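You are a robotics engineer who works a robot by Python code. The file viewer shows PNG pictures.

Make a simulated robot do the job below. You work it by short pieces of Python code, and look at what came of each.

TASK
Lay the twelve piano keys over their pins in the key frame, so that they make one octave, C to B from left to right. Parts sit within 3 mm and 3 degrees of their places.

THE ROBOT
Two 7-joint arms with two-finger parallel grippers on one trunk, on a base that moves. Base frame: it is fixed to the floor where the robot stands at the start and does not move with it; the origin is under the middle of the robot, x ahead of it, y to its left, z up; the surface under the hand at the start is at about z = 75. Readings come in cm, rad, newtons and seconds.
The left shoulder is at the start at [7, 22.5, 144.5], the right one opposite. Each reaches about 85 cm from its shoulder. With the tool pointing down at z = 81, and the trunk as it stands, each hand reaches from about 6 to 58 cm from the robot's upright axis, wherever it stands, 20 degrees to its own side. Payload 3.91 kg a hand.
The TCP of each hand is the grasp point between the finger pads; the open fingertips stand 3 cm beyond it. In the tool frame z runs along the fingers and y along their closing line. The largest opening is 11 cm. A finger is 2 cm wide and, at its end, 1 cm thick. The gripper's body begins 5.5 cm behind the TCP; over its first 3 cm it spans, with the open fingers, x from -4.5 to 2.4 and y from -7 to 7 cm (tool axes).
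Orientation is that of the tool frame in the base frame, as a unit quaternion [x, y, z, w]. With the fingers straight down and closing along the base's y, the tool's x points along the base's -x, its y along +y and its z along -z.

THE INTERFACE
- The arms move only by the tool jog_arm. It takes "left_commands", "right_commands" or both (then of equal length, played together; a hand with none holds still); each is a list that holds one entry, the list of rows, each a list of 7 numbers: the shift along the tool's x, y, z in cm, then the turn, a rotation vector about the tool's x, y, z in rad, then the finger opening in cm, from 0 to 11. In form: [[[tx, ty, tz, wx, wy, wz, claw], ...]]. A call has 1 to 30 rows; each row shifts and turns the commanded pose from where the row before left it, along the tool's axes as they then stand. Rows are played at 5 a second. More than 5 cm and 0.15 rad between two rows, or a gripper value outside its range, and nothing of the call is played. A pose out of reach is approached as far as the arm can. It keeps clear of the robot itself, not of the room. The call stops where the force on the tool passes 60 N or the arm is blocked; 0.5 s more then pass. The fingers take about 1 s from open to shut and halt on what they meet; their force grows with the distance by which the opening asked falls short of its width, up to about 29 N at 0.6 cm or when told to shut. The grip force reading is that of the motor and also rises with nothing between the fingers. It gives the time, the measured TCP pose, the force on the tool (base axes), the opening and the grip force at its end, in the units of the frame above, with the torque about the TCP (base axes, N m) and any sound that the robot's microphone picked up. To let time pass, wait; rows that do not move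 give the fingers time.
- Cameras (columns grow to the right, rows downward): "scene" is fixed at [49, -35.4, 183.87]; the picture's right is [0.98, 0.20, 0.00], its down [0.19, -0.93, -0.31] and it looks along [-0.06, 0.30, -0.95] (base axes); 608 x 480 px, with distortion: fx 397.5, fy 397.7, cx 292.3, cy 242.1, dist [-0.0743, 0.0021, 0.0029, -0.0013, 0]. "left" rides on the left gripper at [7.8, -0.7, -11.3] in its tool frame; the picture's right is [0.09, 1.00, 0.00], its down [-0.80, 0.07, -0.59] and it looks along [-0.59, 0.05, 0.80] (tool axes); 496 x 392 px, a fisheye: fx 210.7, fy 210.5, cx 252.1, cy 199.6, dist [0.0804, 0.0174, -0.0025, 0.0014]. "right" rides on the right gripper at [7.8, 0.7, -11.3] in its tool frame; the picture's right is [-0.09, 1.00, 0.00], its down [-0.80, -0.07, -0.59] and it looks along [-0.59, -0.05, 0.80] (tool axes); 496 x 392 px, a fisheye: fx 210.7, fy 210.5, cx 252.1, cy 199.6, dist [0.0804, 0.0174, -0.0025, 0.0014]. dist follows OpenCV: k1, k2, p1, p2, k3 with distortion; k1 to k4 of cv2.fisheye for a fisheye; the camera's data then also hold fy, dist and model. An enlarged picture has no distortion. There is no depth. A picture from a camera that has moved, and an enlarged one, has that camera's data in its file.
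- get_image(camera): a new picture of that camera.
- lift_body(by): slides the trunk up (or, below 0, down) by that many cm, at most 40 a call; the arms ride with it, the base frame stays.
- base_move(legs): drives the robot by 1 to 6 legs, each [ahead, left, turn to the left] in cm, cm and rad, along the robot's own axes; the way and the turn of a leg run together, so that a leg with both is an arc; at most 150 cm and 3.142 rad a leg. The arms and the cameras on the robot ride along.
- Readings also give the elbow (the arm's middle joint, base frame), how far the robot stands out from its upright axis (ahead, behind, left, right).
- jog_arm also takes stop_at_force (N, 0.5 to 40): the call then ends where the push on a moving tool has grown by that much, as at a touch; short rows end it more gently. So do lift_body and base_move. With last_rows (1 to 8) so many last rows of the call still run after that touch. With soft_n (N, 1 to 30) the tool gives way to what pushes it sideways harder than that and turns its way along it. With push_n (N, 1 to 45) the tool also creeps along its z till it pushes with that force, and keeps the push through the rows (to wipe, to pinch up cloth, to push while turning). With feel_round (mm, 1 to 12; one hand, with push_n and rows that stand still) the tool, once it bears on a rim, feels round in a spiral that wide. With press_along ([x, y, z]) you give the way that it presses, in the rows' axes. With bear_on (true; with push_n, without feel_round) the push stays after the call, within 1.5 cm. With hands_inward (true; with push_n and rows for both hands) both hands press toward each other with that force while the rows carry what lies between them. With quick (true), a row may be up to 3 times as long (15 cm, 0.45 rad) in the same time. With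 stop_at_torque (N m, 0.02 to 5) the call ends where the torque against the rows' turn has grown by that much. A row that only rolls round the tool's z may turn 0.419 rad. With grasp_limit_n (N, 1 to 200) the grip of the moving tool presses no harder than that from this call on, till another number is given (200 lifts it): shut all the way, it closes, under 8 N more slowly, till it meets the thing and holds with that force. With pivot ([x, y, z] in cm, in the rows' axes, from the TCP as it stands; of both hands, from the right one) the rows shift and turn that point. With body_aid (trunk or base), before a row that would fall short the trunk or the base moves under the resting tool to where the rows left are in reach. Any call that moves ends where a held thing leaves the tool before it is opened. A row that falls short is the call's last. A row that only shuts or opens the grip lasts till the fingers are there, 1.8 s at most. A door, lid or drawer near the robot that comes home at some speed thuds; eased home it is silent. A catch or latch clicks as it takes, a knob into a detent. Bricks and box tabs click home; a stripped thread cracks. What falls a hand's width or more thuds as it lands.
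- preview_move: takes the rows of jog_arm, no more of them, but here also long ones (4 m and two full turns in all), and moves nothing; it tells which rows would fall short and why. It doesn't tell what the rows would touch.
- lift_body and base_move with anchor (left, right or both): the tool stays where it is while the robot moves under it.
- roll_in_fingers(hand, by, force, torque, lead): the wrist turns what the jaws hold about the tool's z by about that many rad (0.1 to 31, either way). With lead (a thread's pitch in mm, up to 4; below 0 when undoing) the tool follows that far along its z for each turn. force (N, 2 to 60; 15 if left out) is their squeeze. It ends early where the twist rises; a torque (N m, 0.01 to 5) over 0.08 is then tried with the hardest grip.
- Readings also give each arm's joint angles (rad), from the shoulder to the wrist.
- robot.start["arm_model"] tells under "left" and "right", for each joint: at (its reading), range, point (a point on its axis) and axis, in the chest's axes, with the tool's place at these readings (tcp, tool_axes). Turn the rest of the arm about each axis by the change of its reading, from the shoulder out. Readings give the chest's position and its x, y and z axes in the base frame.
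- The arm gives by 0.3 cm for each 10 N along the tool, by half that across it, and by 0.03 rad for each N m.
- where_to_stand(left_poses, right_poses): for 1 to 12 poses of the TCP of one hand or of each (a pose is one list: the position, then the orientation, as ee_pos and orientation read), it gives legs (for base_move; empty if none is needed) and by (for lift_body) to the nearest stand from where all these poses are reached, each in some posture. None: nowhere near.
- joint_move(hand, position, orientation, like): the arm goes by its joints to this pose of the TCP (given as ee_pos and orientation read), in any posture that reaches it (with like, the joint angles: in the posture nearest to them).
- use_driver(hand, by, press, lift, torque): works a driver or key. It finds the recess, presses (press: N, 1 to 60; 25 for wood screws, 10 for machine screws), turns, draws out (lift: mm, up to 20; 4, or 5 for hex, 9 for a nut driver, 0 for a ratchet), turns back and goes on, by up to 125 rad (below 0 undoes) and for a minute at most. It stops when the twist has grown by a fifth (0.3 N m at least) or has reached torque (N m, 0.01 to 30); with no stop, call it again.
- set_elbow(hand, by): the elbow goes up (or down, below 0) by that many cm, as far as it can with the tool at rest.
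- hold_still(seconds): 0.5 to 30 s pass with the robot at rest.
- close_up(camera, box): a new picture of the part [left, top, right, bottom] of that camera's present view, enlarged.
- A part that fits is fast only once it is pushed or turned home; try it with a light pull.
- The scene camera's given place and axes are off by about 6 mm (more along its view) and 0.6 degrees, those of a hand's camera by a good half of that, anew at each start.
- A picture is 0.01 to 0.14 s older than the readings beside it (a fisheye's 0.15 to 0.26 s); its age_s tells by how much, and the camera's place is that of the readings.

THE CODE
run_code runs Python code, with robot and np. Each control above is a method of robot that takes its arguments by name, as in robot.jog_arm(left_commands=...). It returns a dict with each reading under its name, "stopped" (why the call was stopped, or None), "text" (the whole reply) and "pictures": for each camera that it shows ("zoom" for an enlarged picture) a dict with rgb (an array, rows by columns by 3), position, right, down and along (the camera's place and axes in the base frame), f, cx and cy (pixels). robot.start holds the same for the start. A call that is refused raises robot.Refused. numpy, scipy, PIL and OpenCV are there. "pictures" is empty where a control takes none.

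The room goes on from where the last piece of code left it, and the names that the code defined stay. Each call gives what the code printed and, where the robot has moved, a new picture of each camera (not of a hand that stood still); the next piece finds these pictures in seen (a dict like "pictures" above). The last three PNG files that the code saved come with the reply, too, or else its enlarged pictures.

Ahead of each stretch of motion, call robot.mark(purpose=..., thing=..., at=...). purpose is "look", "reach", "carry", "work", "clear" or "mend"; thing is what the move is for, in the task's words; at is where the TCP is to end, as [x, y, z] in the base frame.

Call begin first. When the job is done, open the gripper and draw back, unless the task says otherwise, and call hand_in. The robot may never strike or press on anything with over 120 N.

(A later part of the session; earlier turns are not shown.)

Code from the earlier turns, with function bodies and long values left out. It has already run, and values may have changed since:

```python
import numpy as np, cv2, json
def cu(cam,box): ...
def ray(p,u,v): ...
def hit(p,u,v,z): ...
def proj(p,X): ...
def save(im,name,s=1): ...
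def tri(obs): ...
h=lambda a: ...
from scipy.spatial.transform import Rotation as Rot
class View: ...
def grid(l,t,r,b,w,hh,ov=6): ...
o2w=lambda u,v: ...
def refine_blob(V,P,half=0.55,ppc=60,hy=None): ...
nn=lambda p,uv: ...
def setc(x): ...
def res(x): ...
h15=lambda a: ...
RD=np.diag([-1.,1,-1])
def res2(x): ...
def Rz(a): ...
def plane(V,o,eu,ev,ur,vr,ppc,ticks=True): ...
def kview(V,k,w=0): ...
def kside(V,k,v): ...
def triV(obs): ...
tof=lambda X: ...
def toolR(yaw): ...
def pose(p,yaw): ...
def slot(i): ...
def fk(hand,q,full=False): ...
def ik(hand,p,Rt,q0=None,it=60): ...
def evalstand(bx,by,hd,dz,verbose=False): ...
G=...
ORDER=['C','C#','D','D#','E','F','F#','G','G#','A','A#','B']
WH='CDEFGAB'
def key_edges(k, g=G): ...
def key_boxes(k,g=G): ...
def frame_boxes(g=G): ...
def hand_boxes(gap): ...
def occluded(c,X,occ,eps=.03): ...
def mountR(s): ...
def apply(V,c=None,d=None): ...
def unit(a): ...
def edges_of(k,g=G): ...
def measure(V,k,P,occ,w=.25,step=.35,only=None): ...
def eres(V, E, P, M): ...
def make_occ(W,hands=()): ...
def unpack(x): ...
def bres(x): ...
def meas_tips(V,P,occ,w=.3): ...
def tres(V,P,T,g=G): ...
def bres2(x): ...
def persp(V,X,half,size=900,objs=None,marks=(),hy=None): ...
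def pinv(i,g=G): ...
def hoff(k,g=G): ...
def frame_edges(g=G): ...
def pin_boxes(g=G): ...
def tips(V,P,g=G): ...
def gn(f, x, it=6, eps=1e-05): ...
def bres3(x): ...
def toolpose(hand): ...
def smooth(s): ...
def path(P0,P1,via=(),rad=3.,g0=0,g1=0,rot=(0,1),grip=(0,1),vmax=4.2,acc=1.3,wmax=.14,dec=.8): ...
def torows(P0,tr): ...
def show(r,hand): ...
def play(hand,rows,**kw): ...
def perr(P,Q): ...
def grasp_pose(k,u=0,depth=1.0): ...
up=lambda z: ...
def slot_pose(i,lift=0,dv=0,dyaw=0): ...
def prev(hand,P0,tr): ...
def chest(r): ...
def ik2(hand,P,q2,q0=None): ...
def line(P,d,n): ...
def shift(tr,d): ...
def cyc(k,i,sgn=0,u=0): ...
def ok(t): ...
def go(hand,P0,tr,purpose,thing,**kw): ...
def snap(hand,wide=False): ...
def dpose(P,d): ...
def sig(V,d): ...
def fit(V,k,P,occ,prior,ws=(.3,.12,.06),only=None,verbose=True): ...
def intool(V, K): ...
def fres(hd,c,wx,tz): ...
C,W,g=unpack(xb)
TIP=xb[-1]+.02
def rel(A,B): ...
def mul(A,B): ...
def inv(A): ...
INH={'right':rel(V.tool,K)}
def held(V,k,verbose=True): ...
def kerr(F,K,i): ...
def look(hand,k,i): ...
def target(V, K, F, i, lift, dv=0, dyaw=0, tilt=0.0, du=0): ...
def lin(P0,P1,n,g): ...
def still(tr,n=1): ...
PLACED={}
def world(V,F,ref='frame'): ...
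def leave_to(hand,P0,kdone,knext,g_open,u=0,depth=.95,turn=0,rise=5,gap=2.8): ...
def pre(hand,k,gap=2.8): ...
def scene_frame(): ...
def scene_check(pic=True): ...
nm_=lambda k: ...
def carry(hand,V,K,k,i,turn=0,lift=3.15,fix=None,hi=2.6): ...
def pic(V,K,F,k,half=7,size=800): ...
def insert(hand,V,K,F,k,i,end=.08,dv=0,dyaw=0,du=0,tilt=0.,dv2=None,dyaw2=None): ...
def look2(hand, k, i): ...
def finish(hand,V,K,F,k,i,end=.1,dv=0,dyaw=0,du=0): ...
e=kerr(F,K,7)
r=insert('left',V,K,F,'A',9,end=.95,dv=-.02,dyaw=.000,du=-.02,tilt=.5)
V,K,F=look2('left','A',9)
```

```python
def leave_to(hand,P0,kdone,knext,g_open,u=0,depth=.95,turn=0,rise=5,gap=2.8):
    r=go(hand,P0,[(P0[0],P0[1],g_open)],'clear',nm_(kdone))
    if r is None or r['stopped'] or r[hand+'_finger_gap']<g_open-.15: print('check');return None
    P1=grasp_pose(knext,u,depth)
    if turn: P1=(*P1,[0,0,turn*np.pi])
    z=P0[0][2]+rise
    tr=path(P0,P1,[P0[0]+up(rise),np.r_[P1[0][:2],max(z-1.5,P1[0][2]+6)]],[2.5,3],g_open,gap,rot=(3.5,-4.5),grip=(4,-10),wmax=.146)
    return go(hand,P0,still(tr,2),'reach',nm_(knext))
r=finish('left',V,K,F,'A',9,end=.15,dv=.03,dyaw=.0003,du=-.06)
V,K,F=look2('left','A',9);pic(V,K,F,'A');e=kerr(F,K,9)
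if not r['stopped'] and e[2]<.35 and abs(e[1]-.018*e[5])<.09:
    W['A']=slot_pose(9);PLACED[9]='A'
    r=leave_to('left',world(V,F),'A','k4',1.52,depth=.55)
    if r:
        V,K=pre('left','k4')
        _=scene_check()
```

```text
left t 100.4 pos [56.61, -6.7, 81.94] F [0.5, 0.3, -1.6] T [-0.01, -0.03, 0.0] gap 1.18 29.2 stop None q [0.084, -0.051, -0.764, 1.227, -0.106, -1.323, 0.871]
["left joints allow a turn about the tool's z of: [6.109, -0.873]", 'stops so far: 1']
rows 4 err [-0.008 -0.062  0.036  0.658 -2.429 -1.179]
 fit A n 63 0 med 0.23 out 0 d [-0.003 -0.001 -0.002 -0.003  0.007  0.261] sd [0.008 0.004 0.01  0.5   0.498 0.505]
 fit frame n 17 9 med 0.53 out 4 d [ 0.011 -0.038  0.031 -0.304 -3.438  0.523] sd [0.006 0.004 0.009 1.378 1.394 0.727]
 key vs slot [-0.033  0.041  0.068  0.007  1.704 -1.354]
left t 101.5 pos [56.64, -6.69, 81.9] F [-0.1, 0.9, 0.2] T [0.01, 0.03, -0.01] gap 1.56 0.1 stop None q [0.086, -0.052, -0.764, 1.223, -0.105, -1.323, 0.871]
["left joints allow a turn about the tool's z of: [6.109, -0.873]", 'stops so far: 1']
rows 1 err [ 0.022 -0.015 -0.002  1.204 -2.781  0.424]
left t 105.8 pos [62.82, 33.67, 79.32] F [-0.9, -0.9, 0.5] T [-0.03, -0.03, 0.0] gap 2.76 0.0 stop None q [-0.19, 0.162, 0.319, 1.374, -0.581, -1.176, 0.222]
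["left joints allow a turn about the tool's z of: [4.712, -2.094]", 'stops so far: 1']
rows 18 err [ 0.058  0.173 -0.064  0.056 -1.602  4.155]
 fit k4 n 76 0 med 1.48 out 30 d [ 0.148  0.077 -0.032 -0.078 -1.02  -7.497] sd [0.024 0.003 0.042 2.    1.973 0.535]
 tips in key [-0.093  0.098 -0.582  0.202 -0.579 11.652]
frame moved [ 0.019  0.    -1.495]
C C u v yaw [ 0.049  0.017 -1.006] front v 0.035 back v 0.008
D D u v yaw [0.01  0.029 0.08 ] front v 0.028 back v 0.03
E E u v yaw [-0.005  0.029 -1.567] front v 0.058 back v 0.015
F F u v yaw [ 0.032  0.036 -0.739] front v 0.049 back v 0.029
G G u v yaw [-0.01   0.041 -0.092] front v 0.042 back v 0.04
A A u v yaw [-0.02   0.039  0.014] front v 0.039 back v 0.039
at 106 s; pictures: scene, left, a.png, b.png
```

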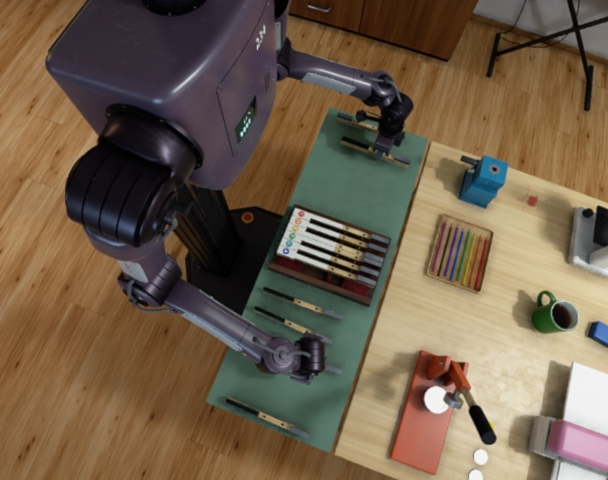

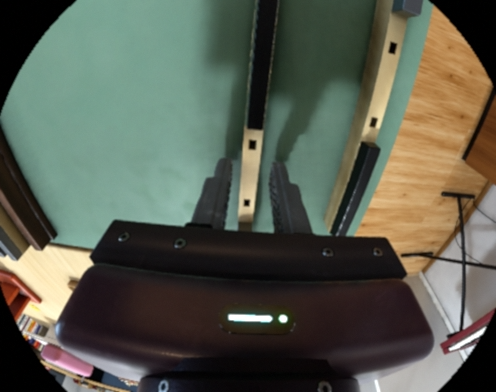

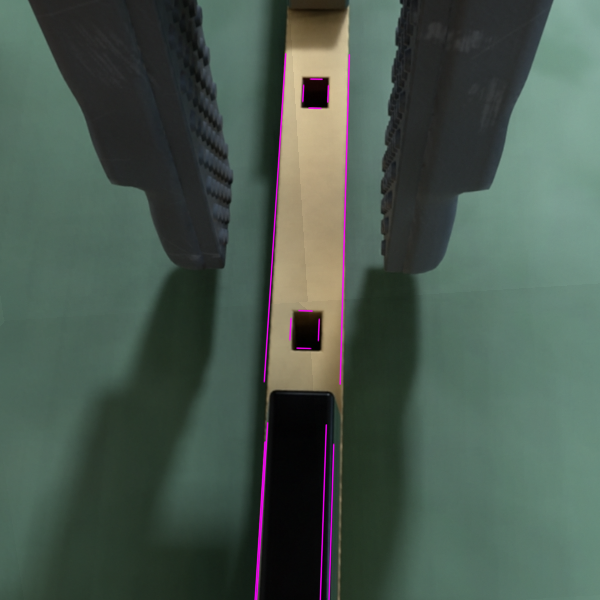

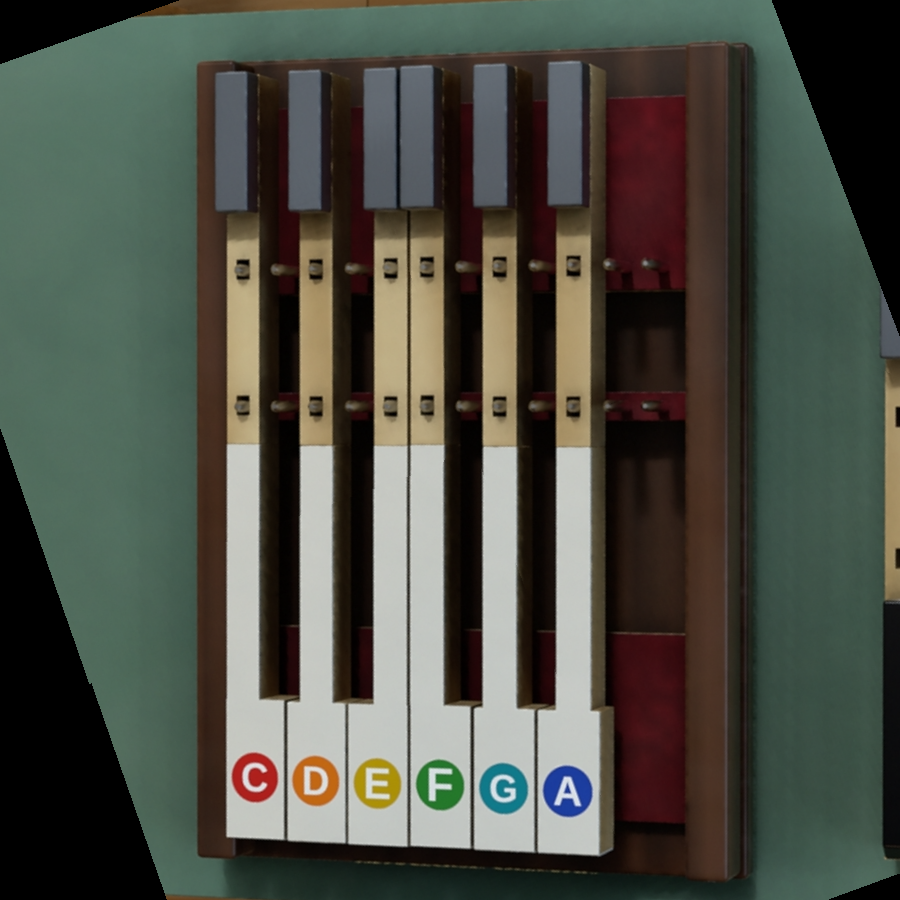

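```python
WOOD=('wood','holeu','holev')
def pre(hand,k,gap=2.8):
    V=snap(hand);occ=make_occ(W,[(V.tool,gap)]);K=fit(V,k,W[k],occ,[.3,.3,.3,.002,.002,.006],ws=(.4,.15,.06),only=None if k in WH else WOOD);print(' tips in key',intool(V,K))
    save(persp(V,V.tool[0]+V.tool[1]@[2,0,2],5,600,{k:K}),'a.png');return V,K
def held(V,k,verbose=True):
    hand=V.cam;K=mul(V.tool,INH[hand]);Wk=dict(W);Wk[k]=K;occ=make_occ(Wk,[(V.tool,1.25)])
    K=fit(V,k,K,occ,[.2,.1,.2,.003,.006,.003],verbose=verbose,only=None if k in WH else WOOD,ws=(.25,.12,.06));INH[hand]=rel(V.tool,K);print(' in tool',intool(V,K));return K
def fit_asm(V,k,K):
    x=np.zeros(6);P=W['frame'];ks=[q for q in PLACED.values() if q!=k];RK={q:rel(P,W[q]) for q in ks}
    Wk=dict(W);Wk[k]=K;occ=make_occ(Wk,[(V.tool,1.25)])
    for n,w in enumerate((.3,.3,.1,.05)):
        Q=dpose(P,x);Wk['frame']=Q;Wk.update({q:mul(Q,RK[q]) for q in ks});occ=make_occ(Wk,[(V.tool,1.25)])
        MM=[('frame',measure(V,'frame',Q,occ,w,only=('f0','f1','b0','b1','r0','r1','fside','rside')))]
        MM+=[(q,measure(V,q,Wk[q],occ,min(w,.06) if n>1 else w,step=.7 if n>1 else .3,only=('tail','ww','wood') if n>1 else ('ww',))) for q in ks if q in WH]
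        MM=[(q,edges_of(q),M) for q,M in MM if len(M)];T=meas_tips(V,Q,occ,max(.2,w+.1))
        def f(x):
            Q=dpose(P,x);a=[]
            for q,E,M in MM:
                e,d=eres(V,E,Q if q=='frame' else mul(Q,RK[q]),M);a.append(e/sig(V,d)/(1 if q=='frame' else 1.5))
            if len(T): e,d=tres(V,Q,T);a.append(e/(.004+d*.0002))
            return np.concatenate(a),x/np.array([.3,.3,.3,.002,.003,.005])
        x,cov,(a,b)=gn(f,x,4)
    print(' asm n',{q:len(M) for q,E,M in MM},len(T),'med',np.median(np.abs(a)).round(2),'out',int((np.abs(a)>2).sum()),'d',x*[1,1,1,1e3,1e3,1e3])
    return dpose(P,x)
def clear_(F,K,k,i):
    e=kerr(F,K,i);print(' key vs slot',e)
    if k in WH: return
    for j,s in((i-1,1),(i+1,-1)):
        if j in PLACED:
            n=kerr(W['frame'],W[PLACED[j]],j);g=abs(pinv(i)-pinv(j))-1.243
            print('  clearance to',PLACED[j],'front/back',[round(g+s*((n[1]+u*n[5]/1e3)-(e[1]+.002*e[3]+u*e[5]/1e3)),3) for u in(-12.9,9.45)],'shoulder',round(.1+e[0]-n[0],3))
def look(hand,k,i):
    V=snap(hand);K=held(V,k);F=fit_asm(V,k,K);clear_(F,K,k,i);return V,K,F
def look2(hand,k,i):
    V=snap(hand);K=mul(V.tool,INH[hand]);Wk=dict(W);Wk[k]=K;occ=make_occ(Wk,[(V.tool,1.25)])
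    K=fit(V,k,K,occ,[.02,.05,.01,.0005,.0005,.003],ws=(.1,.05),only=('wood','tail','ww'));F=fit_asm(V,k,K);clear_(F,K,k,i);return V,K,F
def pic(V,K,F,k,half=7,size=800):
    o={q:mul(F,rel(W['frame'],W[q])) for q in PLACED.values() if q in WH};o.update({k:K,'frame':F})
    save(persp(V,V.tool[0]+V.tool[1]@[3,0,3],half,size,o),'a.png')
def scene_check(pic=True):
    V=scene_frame();occ=make_occ(W)
    F=fit(V,'frame',W['frame'],occ,[.1,.1,1e-4,1e-5,1e-5,.005],ws=(.15,.08),verbose=False);print('frame moved',perr(F,W['frame'])[[0,1,5]])
    for i,k in sorted(PLACED.items()):
        K=fit(V,k,W[k] if k in WH else slot_pose(i,dv=.02),occ,[.2,.2,1e-4,1e-5,1e-5,.02],ws=(.1,.05),verbose=False);e=kerr(W['frame'],K,i);W[k]=K
        print(ORDER[i],k,'u v yaw',e[[0,1,5]],'front v',round(e[1]-(18 if k in WH else 12.9)*e[5]/1e3,3),'back v',round(e[1]+9.45*e[5]/1e3,3))
    if pic: save(persp(V,W['frame'][0]+W['frame'][1]@[-4,0,1],16,900),'b.png')
    return V
V,K=pre('left','k4')
if abs(intool(V,K)[1])<.2:
    r=carry('left',V,K,'k4',3)
    if r: V,K,F=look('left','k4',3);pic(V,K,F,'k4')
```

```text
fit k4 n 56 0 med 0.4 out 4 d [ 0.17   0.063 -0.079 -0.063 -0.919  2.579] sd [0.023 0.003 0.04  2.    1.955 1.034]
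 tips in key [-0.114  0.113 -0.535  0.179 -0.68   1.576]
left t 106.8 pos [62.9, 33.68, 79.26] F [0.2, 0.8, 0.0] T [0.01, 0.03, -0.01] gap 1.13 29.3 stop None q [-0.187, 0.162, 0.318, 1.368, -0.579, -1.176, 0.222]
["left joints allow a turn about the tool's z of: [4.712, -2.094]", 'stops so far: 1']
rows 1 err [ 0.187 -0.158 -0.211 -1.05   0.633  2.971]
left t 110.8 pos [58.0, 1.22, 85.34] F [-0.2, 0.2, -1.0] T [0.03, 0.01, 0.0] gap 1.13 28.7 stop None q [-0.063, 0.086, -0.578, 1.531, -0.251, -1.422, 0.831]
["left joints allow a turn about the tool's z of: [6.109, -2.443]", 'stops so far: 1']
rows 16 err [ 0.225 -0.19  -0.075 -1.402  0.088 -0.888]
 fit k4 n 31 0 med 0.46 out 0 d [-0.087 -0.007  0.139 -0.017 -1.56  -1.708] sd [0.029 0.005 0.051 2.998 5.229 1.231]
 in tool [-0.027  0.007 -0.674  0.018  0.88   1.708]
 asm n {'frame': 54, 'C': 46, 'D': 37, 'E': 19, 'F': 37, 'G': 46, 'A': 45} 16 med 0.3 out 0 d [ 0.126  0.12   0.014 -0.517 -1.84   0.707]
 key vs slot [ 0.024 -0.323  3.202 -0.906  0.368 -3.3  ]
  clearance to D front/back [np.float64(0.475), np.float64(0.551)] shoulder 0.114
  clearance to E front/back [np.float64(-0.168), np.float64(-0.206)] shoulder 0.129
at 111 s; pictures: scene, left, a.png
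```

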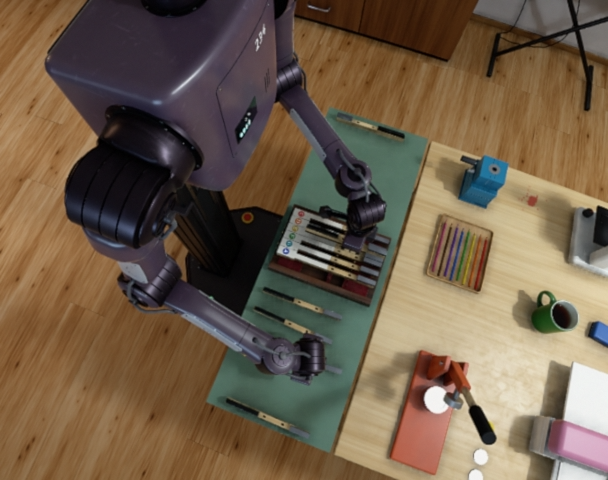

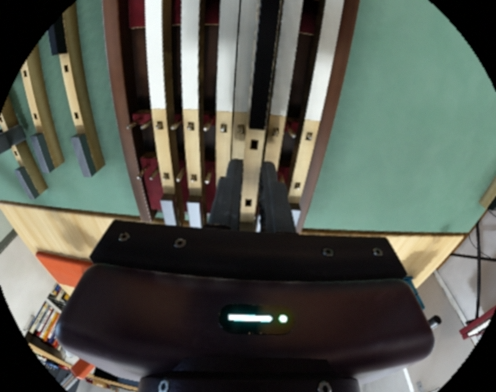

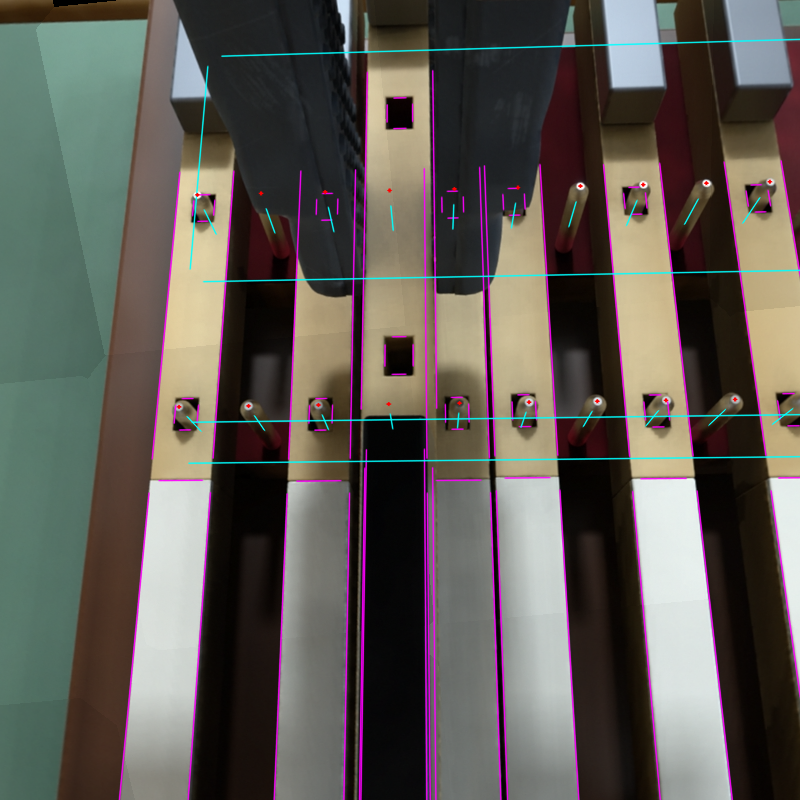

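```python
r=insert('left',V,K,F,'k4',3,end=2.25,dv=.0,dyaw=-.002,du=.03)
V,K,F=look2('left','k4',3);pic(V,K,F,'k4')
```

```text
left t 111.8 pos [58.1, 1.48, 85.25] F [0.0, 0.6, -0.6] T [-0.02, 0.01, -0.01] gap 1.13 28.9 stop stopped in row 2 (left hand): the force on the tool changed by as much as was asked; the commanded pose now lies on the row's line, as far along as the tool got q [-0.066, 0.087, -0.572, 1.532, -0.253, -1.422, 0.827]
["left joints allow a turn about the tool's z of: [6.109, -2.269]", 'stops so far: 1', "stopped in row 2 (left hand): the force on the tool changed by as much as was asked; the commanded pose now lies on the row's line, as far along as the tool got"]
rows 4 err [-0.051 -0.189  0.91  -0.832 -1.033 -1.269]
 fit k4 n 19 0 med 0.52 out 3 d [ 0.    -0.001 -0.002 -0.003 -0.009 -0.635] sd [0.02  0.004 0.01  0.5   0.5   1.354]
 asm n {'frame': 51, 'C': 45, 'D': 19, 'E': 22, 'F': 40, 'G': 48, 'A': 45} 15 med 0.34 out 3 d [ 0.052 -0.117  0.027 -1.31  -3.183  0.069]
 key vs slot [ 0.062  0.041  3.147 -0.95   0.669 -3.265]
  clearance to D front/back [np.float64(0.111), np.float64(0.186)] shoulder 0.152
  clearance to E front/back [np.float64(0.196), np.float64(0.158)] shoulder 0.167
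at 112 s; pictures: scene, a.png
```

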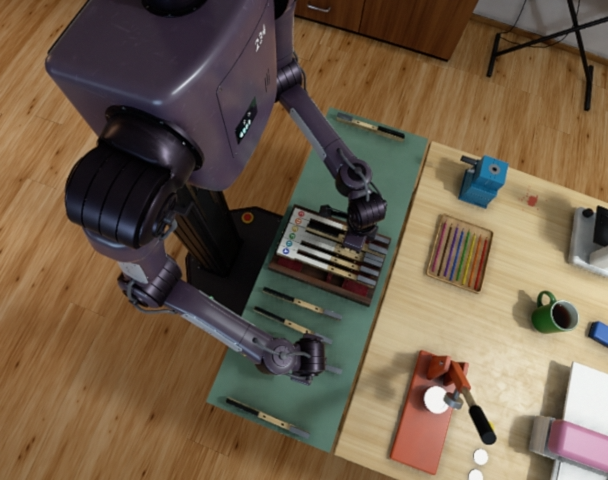

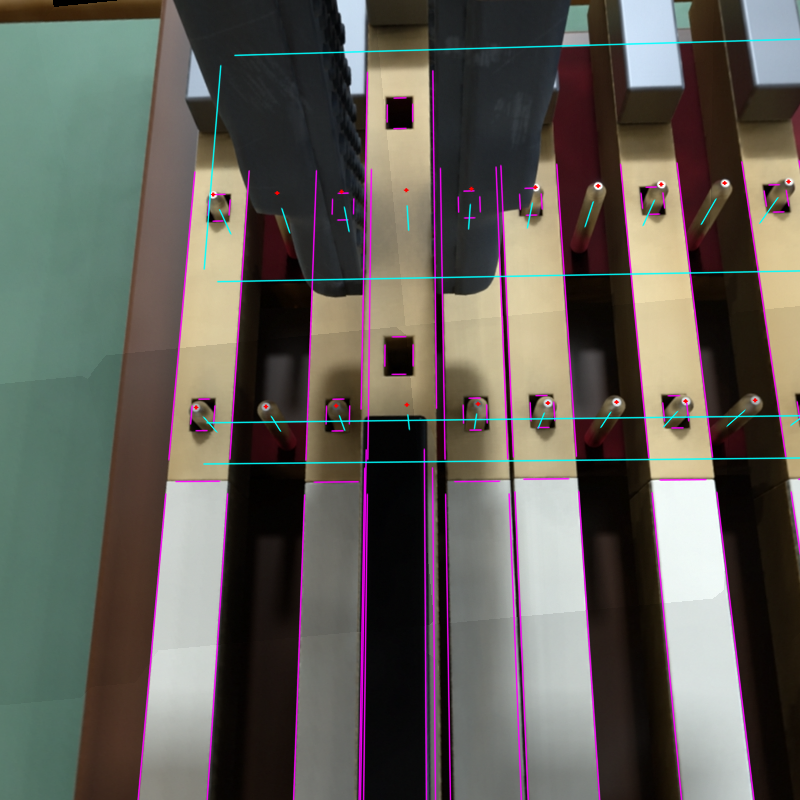

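```python
K=held(V,'k4');clear_(F,K,'k4',3)
r=finish('left',V,K,F,'k4',3,end=.82,dv=.02,dyaw=-.003,du=.05)
V,K,F=look2('left','k4',3);pic(V,K,F,'k4')
```

```text
fit k4 n 35 0 med 0.44 out 4 d [ 0.027  0.003 -0.052 -0.072 -3.955 -0.398] sd [0.027 0.004 0.048 2.998 5.128 1.212]
 in tool [-0.056  0.005 -0.622  0.093  4.835  2.105]
 key vs slot [ 0.089  0.044  3.097 -1.025 -3.277 -3.026]
  clearance to D front/back [np.float64(0.112), np.float64(0.181)] shoulder 0.179
  clearance to E front/back [np.float64(0.196), np.float64(0.163)] shoulder 0.194
left t 113.6 pos [57.98, 1.51, 83.1] F [-1.3, -3.3, -1.4] T [-0.07, -0.02, 0.03] gap 1.13 29.0 stop None q [-0.049, 0.091, -0.592, 1.454, -0.236, -1.353, 0.827]
["left joints allow a turn about the tool's z of: [6.109, -1.92]", 'stops so far: 1']
rows 7 err [ 0.02   0.146 -0.135  0.425  0.285  1.784]
 fit k4 n 19 0 med 0.13 out 0 d [ 0.     0.001 -0.001 -0.001 -0.004 -0.005] sd [0.02  0.004 0.01  0.5   0.5   1.288]
 asm n {'frame': 31, 'C': 45, 'D': 30, 'E': 19, 'F': 38, 'G': 46, 'A': 43} 14 med 0.36 out 16 d [ 0.161  0.005 -0.063  1.097 -2.884  0.381]
 key vs slot [-0.039  0.053  0.766 -3.001 -3.298 -1.527]
  clearance to D front/back [np.float64(0.126), np.float64(0.162)] shoulder 0.051
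  clearance to E front/back [np.float64(0.182), np.float64(0.183)] shoulder 0.066
at 114 s; pictures: scene, left, a.png
```

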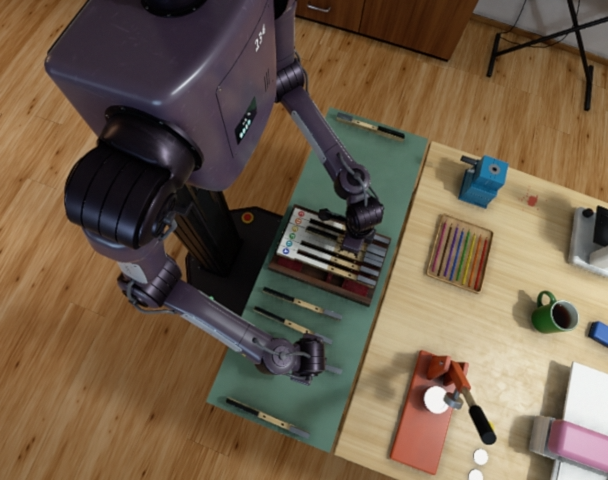

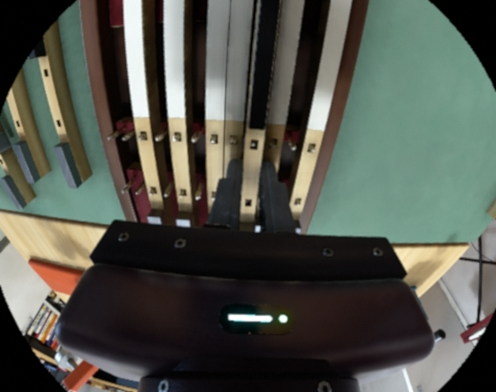

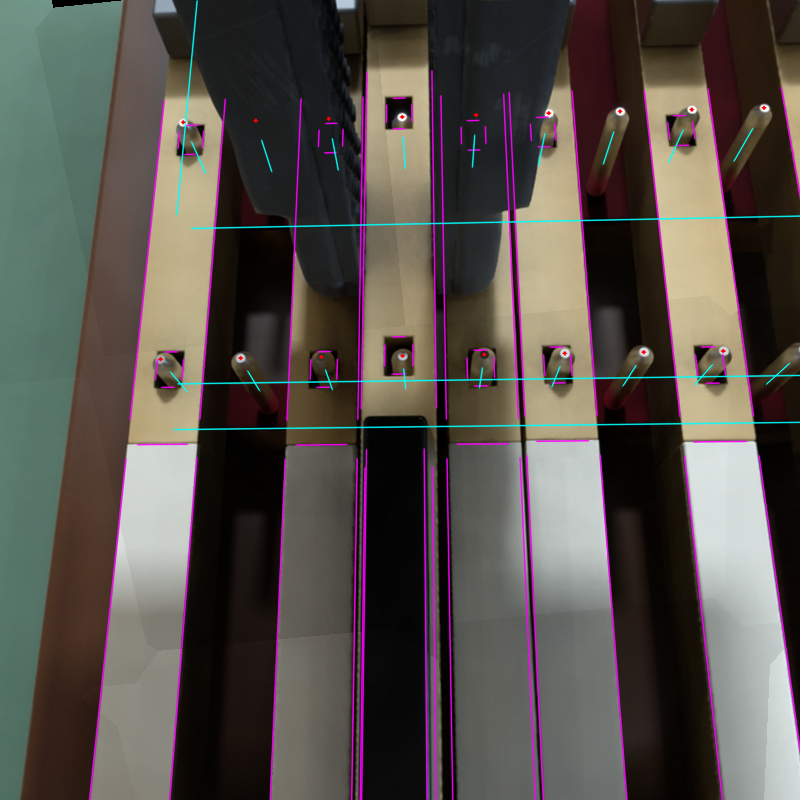

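```python
W['k4']=slot_pose(3);PLACED[3]='k4'
r=leave_to('left',world(V,F),'k4','k5',1.7,depth=.5,turn=1)
if r: V,K=pre('left','k5')
_=scene_check()
```

```text
left t 114.6 pos [57.95, 1.59, 82.94] F [-0.6, 0.4, -0.4] T [0.0, 0.03, 0.01] gap 1.75 0.0 stop None q [-0.047, 0.096, -0.595, 1.454, -0.232, -1.349, 0.829]
["left joints allow a turn about the tool's z of: [6.109, -1.92]", 'stops so far: 1']
rows 1 err [ 0.086  0.222 -0.01   3.546 -5.161 -0.05 ]
left t 122.4 pos [57.12, 43.0, 79.76] F [-0.1, -0.6, -0.4] T [-0.05, -0.03, 0.02] gap 2.65 0.0 stop None q [-0.178, -0.096, 0.777, 1.45, -0.183, -1.248, 2.546]
["left joints allow a turn about the tool's z of: [6.283, -0.873]", 'stops so far: 1']
left t 122.7 pos [57.11, 43.0, 79.77] F [0.4, -0.6, -0.5] T [0.02, 0.0, 0.01] gap 2.65 0.0 stop None q [-0.178, -0.096, 0.777, 1.45, -0.185, -1.248, 2.546]
["left joints allow a turn about the tool's z of: [6.283, -0.873]", 'stops so far: 1']
rows 31 err [ 0.172  0.067  0.073  2.744 -2.346  4.761]
 fit k5 n 45 0 med 0.12 out 0 d [ 0.286 -0.016 -0.311 -0.013  0.034 -1.7  ] sd [0.027 0.003 0.051 2.    1.993 1.073]
 tips in key [-0.465 -0.059 -0.116 -2.722  2.323  6.461]
frame moved [ 0.02   0.    -1.585]
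C C u v yaw [ 0.049  0.017 -1.015] front v 0.036 back v 0.008
D D u v yaw [0.008 0.029 0.297] front v 0.024 back v 0.032
D# k4 u v yaw [-0.     0.009 -2.226] front v 0.038 back v -0.012
E E u v yaw [-0.     0.008  1.231] front v -0.014 back v 0.02
F F u v yaw [ 0.031  0.033 -0.29 ] front v 0.038 back v 0.03
G G u v yaw [-0.01   0.041 -0.072] front v 0.042 back v 0.04
A A u v yaw [-0.02   0.039  0.019] front v 0.038 back v 0.039
at 123 s; pictures: scene, left, a.png, b.png
```

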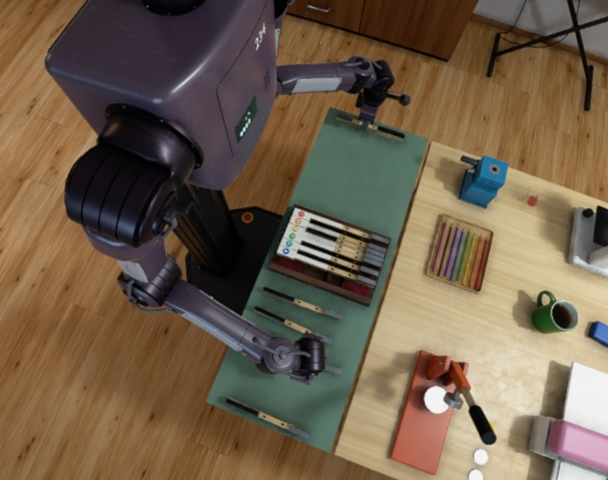

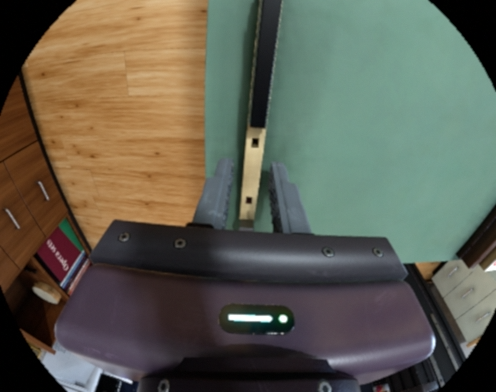

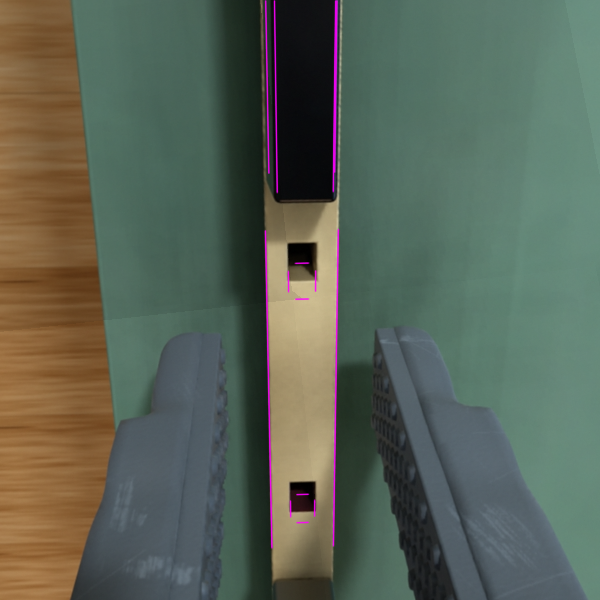

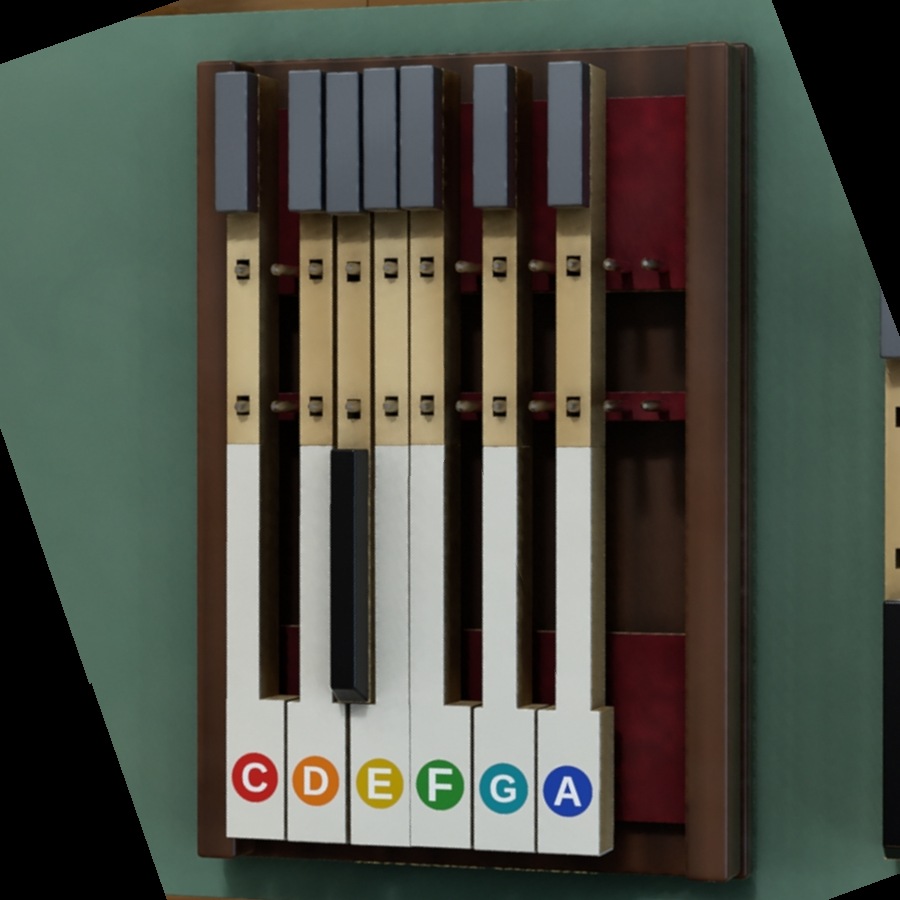

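```python
def hole_init(V,K):
    d=[]
    for s in(-1,1):
        X=K[0]+K[1]@[s*G['dh']/2,0,0];r=refine_blob(V,X,half=.75,hy=.42)
        if r: d.append(r[0]-X)
    return (K[0]+np.mean(d,0),K[1]) if d else K
def pre(hand,k,gap=2.8):
    V=snap(hand);occ=make_occ(W,[(V.tool,gap)]);K=fit(V,k,hole_init(V,W[k]),occ,[.3,.3,.3,.002,.002,.006],ws=(.25,.15,.06),only=None if k in WH else WOOD);print(' tips in key',intool(V,K))
    save(persp(V,V.tool[0]+V.tool[1]@[2,0,2],5,600,{k:K}),'a.png');return V,K
V,K=pre('left','k5')
save(cu('scene',[272,200,332,250])['rgb'],'b.png',1.6)
```

```text
fit k5 n 56 0 med 0.47 out 0 d [ 0.139  0.001 -0.195 -0.095 -0.909 -1.747] sd [0.02  0.003 0.037 1.999 1.949 1.055]
 tips in key [-0.072 -0.053 -0.232 -2.638  3.266  6.51 ]
at 123 s; pictures: a.png, b.png
```

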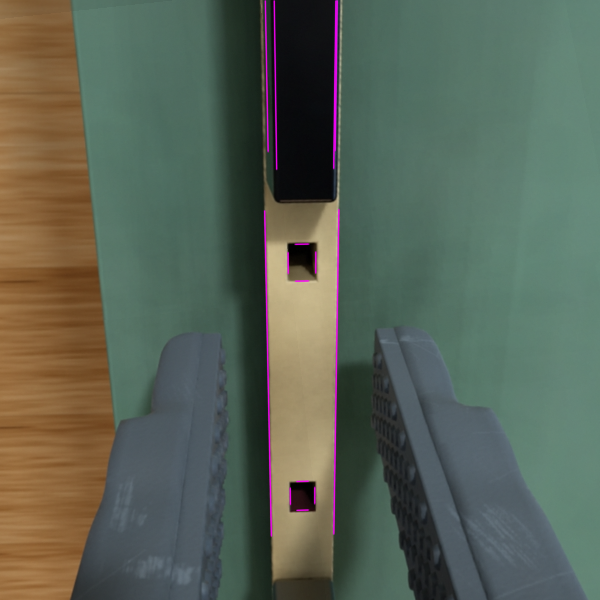

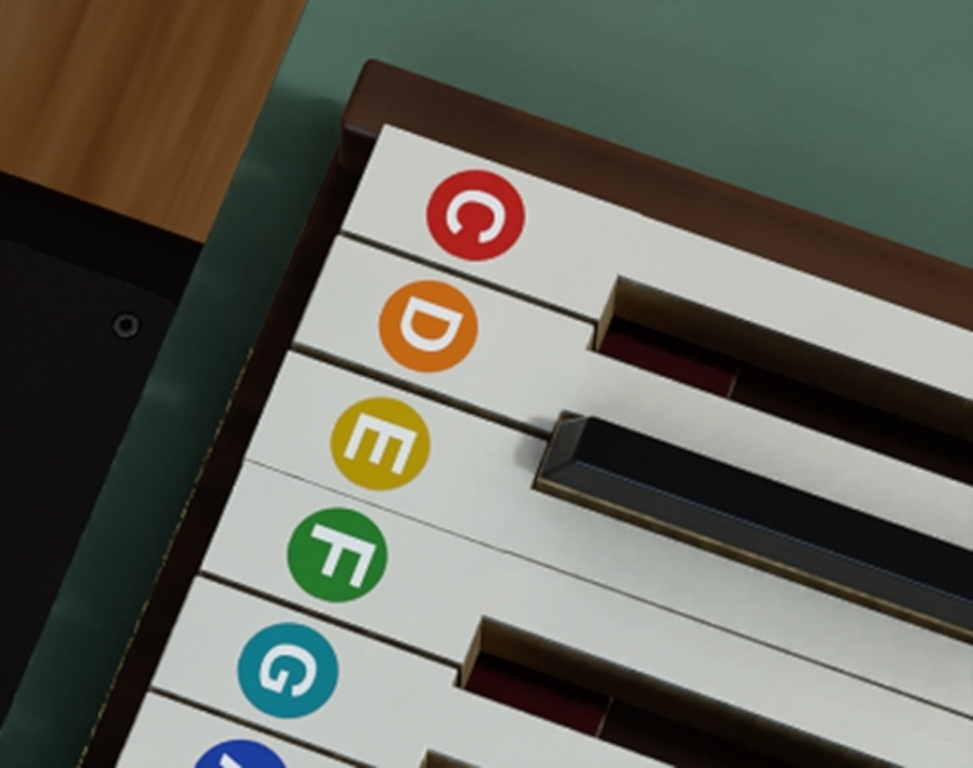

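```python
def carry(hand,V,K,k,i,turn=0,lift=3.75,fix=None,hi=2.4,dv=0):
    P0=mul(W[k],rel(K,V.tool));t=intool(V,K);tr=[]
    if fix is not None:
        d=np.array([0,-t[1],-fix-t[2]]);t[:3]+=d;Pg=(P0[0]+W[k][1]@d,P0[1]);tr=[(*Pg,2.2)]
    else: Pg=P0
    r=go(hand,P0,tr+[(*Pg,0)],'reach',nm_(k))
    if r is None or r['stopped'] or not .7<r[hand+'_finger_gap']<1.3: print('check grip');return None
    Tk=(np.array([t[0],0,t[2]+TIP]),Rot.from_rotvec([0,t[4]/1e3,0]).as_matrix()@RD);INH[hand]=inv(Tk)
    P1=mul(slot_pose(i,lift,dv),Tk)
    if turn: P1=(*P1,[0,0,turn*np.pi])
    z=P1[0][2]+hi
    tr=path(Pg,P1,[np.r_[Pg[0][:2],z],np.r_[P1[0][:2],z]],[3,2.2],0,0,rot=(5.5,-2),wmax=.146)
    return go(hand,Pg,still(tr,2),'carry',nm_(k))
r=carry('left',V,K,'k5',1,turn=-1,fix=.55,dv=.14)
if r: V,K,F=look('left','k5',1);pic(V,K,F,'k5')
```

```text
left t 123.6 pos [57.06, 42.86, 79.31] F [-0.2, -0.3, 0.3] T [0.0, -0.02, 0.01] gap 1.16 28.8 stop None q [-0.18, -0.098, 0.775, 1.443, -0.182, -1.23, 2.545]
["left joints allow a turn about the tool's z of: [6.283, -0.873]", 'stops so far: 1']
rows 2 err [ 0.004 -0.027 -0.171  2.858 -5.737 -1.619]
left t 129.8 pos [58.16, 4.29, 86.01] F [-0.4, 0.5, -0.9] T [0.0, 0.04, 0.02] gap 1.16 28.5 stop None q [0.047, 0.192, -0.539, 1.51, -1.019, -1.346, 1.55]
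["left joints allow a turn about the tool's z of: [6.109, -3.491]", 'stops so far: 1']
left t 130.1 pos [58.17, 4.28, 86.02] F [0.6, -0.1, -1.8] T [-0.02, -0.01, -0.01] gap 1.16 29.2 stop None q [0.047, 0.192, -0.539, 1.51, -1.021, -1.346, 1.55]
["left joints allow a turn about the tool's z of: [6.109, -3.491]", 'stops so far: 1']
rows 31 err [-0.379 -0.088 -0.12  -1.589 -0.026 -0.435]
 fit k5 n 34 0 med 0.47 out 5 d [-0.018 -0.006  0.072 -0.085 -4.555 -2.924] sd [0.028 0.004 0.05  2.998 5.218 1.383]
 in tool [-0.067  0.006 -0.621  0.08   7.821  2.924]
 asm n {'frame': 38, 'C': 19, 'D': 37, 'E': 45, 'F': 47, 'G': 47, 'A': 46} 13 med 0.34 out 3 d [ 0.018 -0.016 -0.008 -1.263 -1.423 -0.163]
 key vs slot [-0.408  0.051  3.718 -0.414 -3.158 -3.195]
  clearance to C front/back [np.float64(0.103), np.float64(0.152)] shoulder -0.356
  clearance to D front/back [np.float64(0.23), np.float64(0.152)] shoulder -0.316
at 130 s; pictures: scene, left, a.png
```

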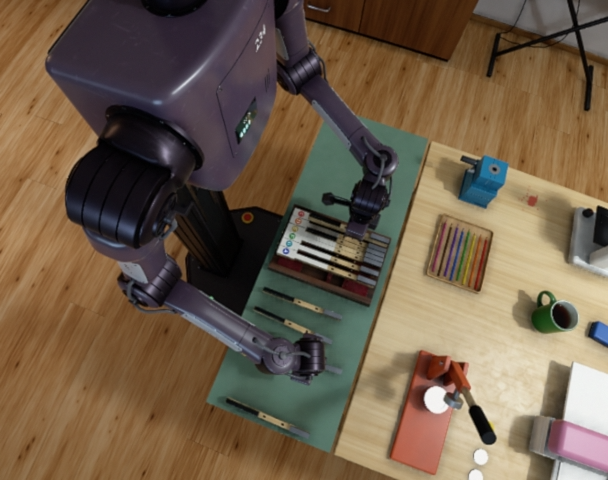

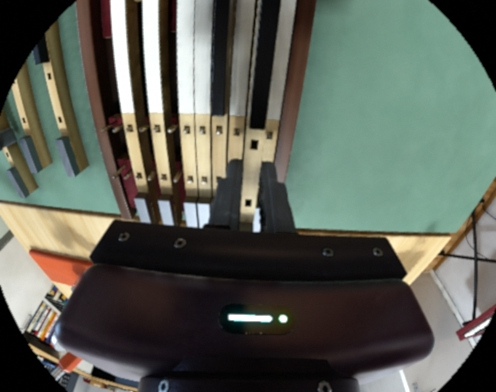

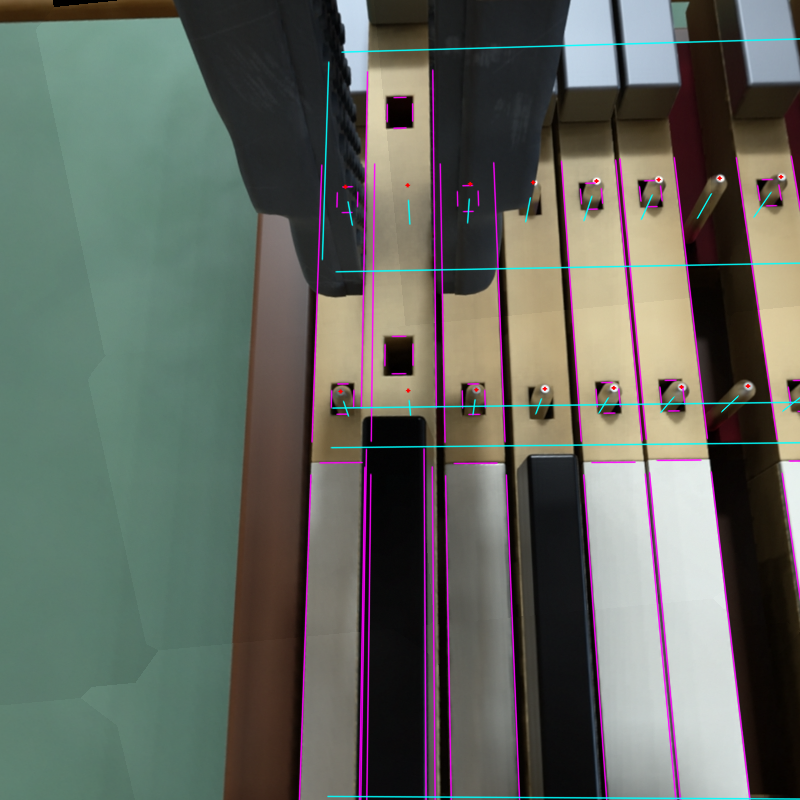

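```python
def insert(hand,V,K,F,k,i,end=.08,dv=0,dyaw=0,du=0,tilt=0.):
    l0=kerr(F,K,i)[2];la=l0-.15
    Pa=target(V,K,F,i,la,dv,dyaw,tilt,du);Pb=target(V,K,F,i,end,dv,dyaw,tilt,du)
    return go(hand,V.tool,still(lin(V.tool,Pa,1,0)+lin(Pa,Pb,max(1,int(np.ceil((la-end)/.4))),0),1),'carry',nm_(k),stop_at_force=4)
r=insert('left',V,K,F,'k5',1,end=2.3,dv=.025,dyaw=-.0025,du=.08)
V,K,F=look2('left','k5',1);pic(V,K,F,'k5')
```

```text
left t 131.6 pos [58.53, 4.23, 84.46] F [0.3, -0.6, -0.7] T [0.02, 0.0, 0.02] gap 1.16 29.0 stop None q [0.086, 0.215, -0.6, 1.452, -0.948, -1.29, 1.527]
["left joints allow a turn about the tool's z of: [6.109, -3.316]", 'stops so far: 1']
rows 6 err [-0.    -0.076 -0.138  1.693  0.76  -0.013]
 fit k5 n 19 0 med 0.17 out 0 d [ 0.    -0.    -0.001 -0.001 -0.004 -0.631] sd [0.02  0.004 0.01  0.5   0.5   1.295]
 asm n {'frame': 24, 'C': 18, 'D': 32, 'E': 45, 'F': 46, 'G': 45, 'A': 44} 12 med 0.35 out 1 d [ 0.07  -0.036 -0.182  0.832 -2.511  0.127]
 key vs slot [ 0.032 -0.018  2.322 -0.82  -1.314 -3.432]
  clearance to C front/back [np.float64(0.17), np.float64(0.224)] shoulder 0.084
  clearance to D front/back [np.float64(0.163), np.float64(0.08)] shoulder 0.125
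at 132 s; pictures: scene, left, a.png
```

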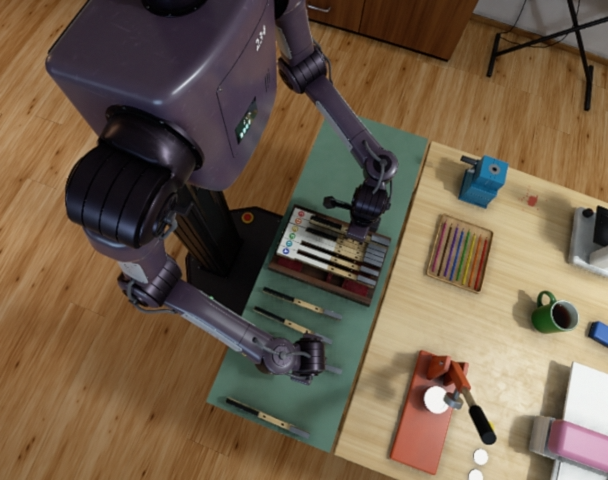

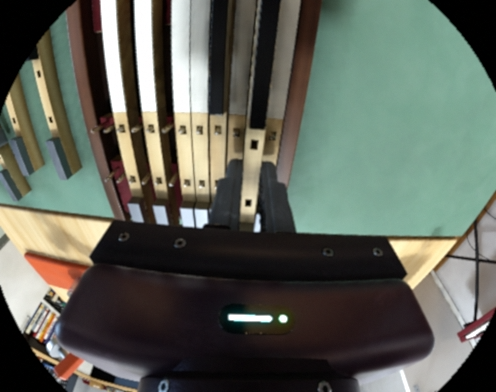

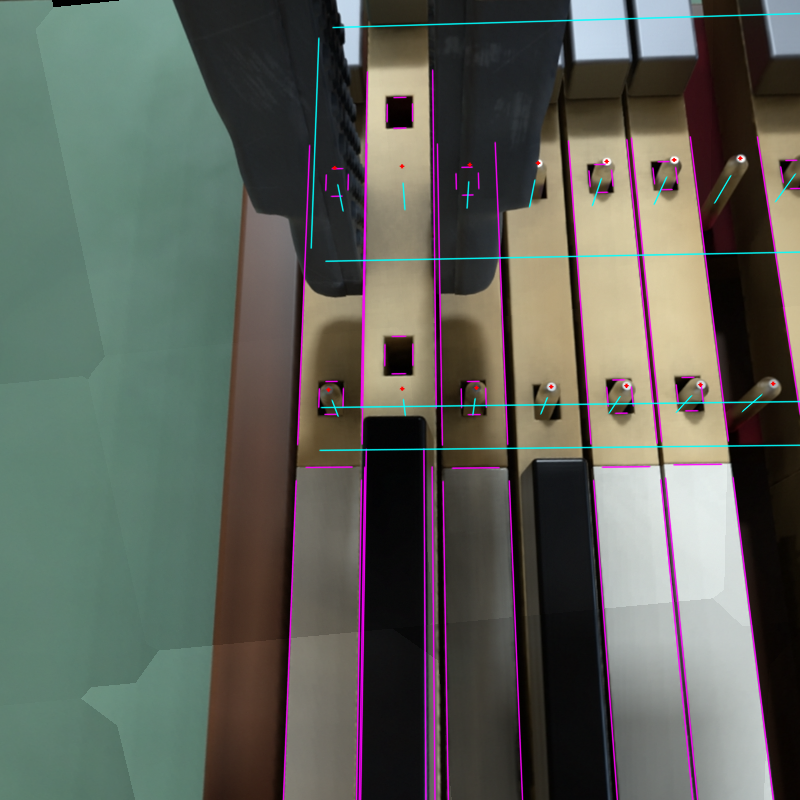

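```python
r=finish('left',V,K,F,'k5',1,end=.8,dv=.0,dyaw=-.003,du=.08)
V,K,F=look2('left','k5',1);pic(V,K,F,'k5')
```

```text
left t 132.8 pos [58.54, 4.15, 83.07] F [0.0, 0.6, -0.1] T [0.01, 0.01, -0.01] gap 1.16 29.0 stop None q [0.11, 0.236, -0.654, 1.41, -0.883, -1.237, 1.504]
["left joints allow a turn about the tool's z of: [5.934, -3.142]", 'stops so far: 1']
rows 5 err [ 0.033 -0.004  0.298 -1.897 -0.888 -1.256]
 fit k5 n 19 0 med 0.06 out 0 d [ 0.     0.004 -0.001 -0.001 -0.002 -0.619] sd [0.02  0.004 0.01  0.5   0.5   1.287]
 asm n {'frame': 15, 'C': 33, 'D': 33, 'E': 44, 'F': 46, 'G': 43, 'A': 37} 11 med 0.33 out 4 d [ 0.092 -0.038  0.022  1.007 -3.454  0.923]
 key vs slot [ 0.101 -0.002  0.893 -2.898 -1.261 -5.034]
  clearance to C front/back [np.float64(0.138), np.float64(0.228)] shoulder 0.152
  clearance to D front/back [np.float64(0.196), np.float64(0.077)] shoulder 0.193
at 133 s; pictures: scene, left, a.png
```

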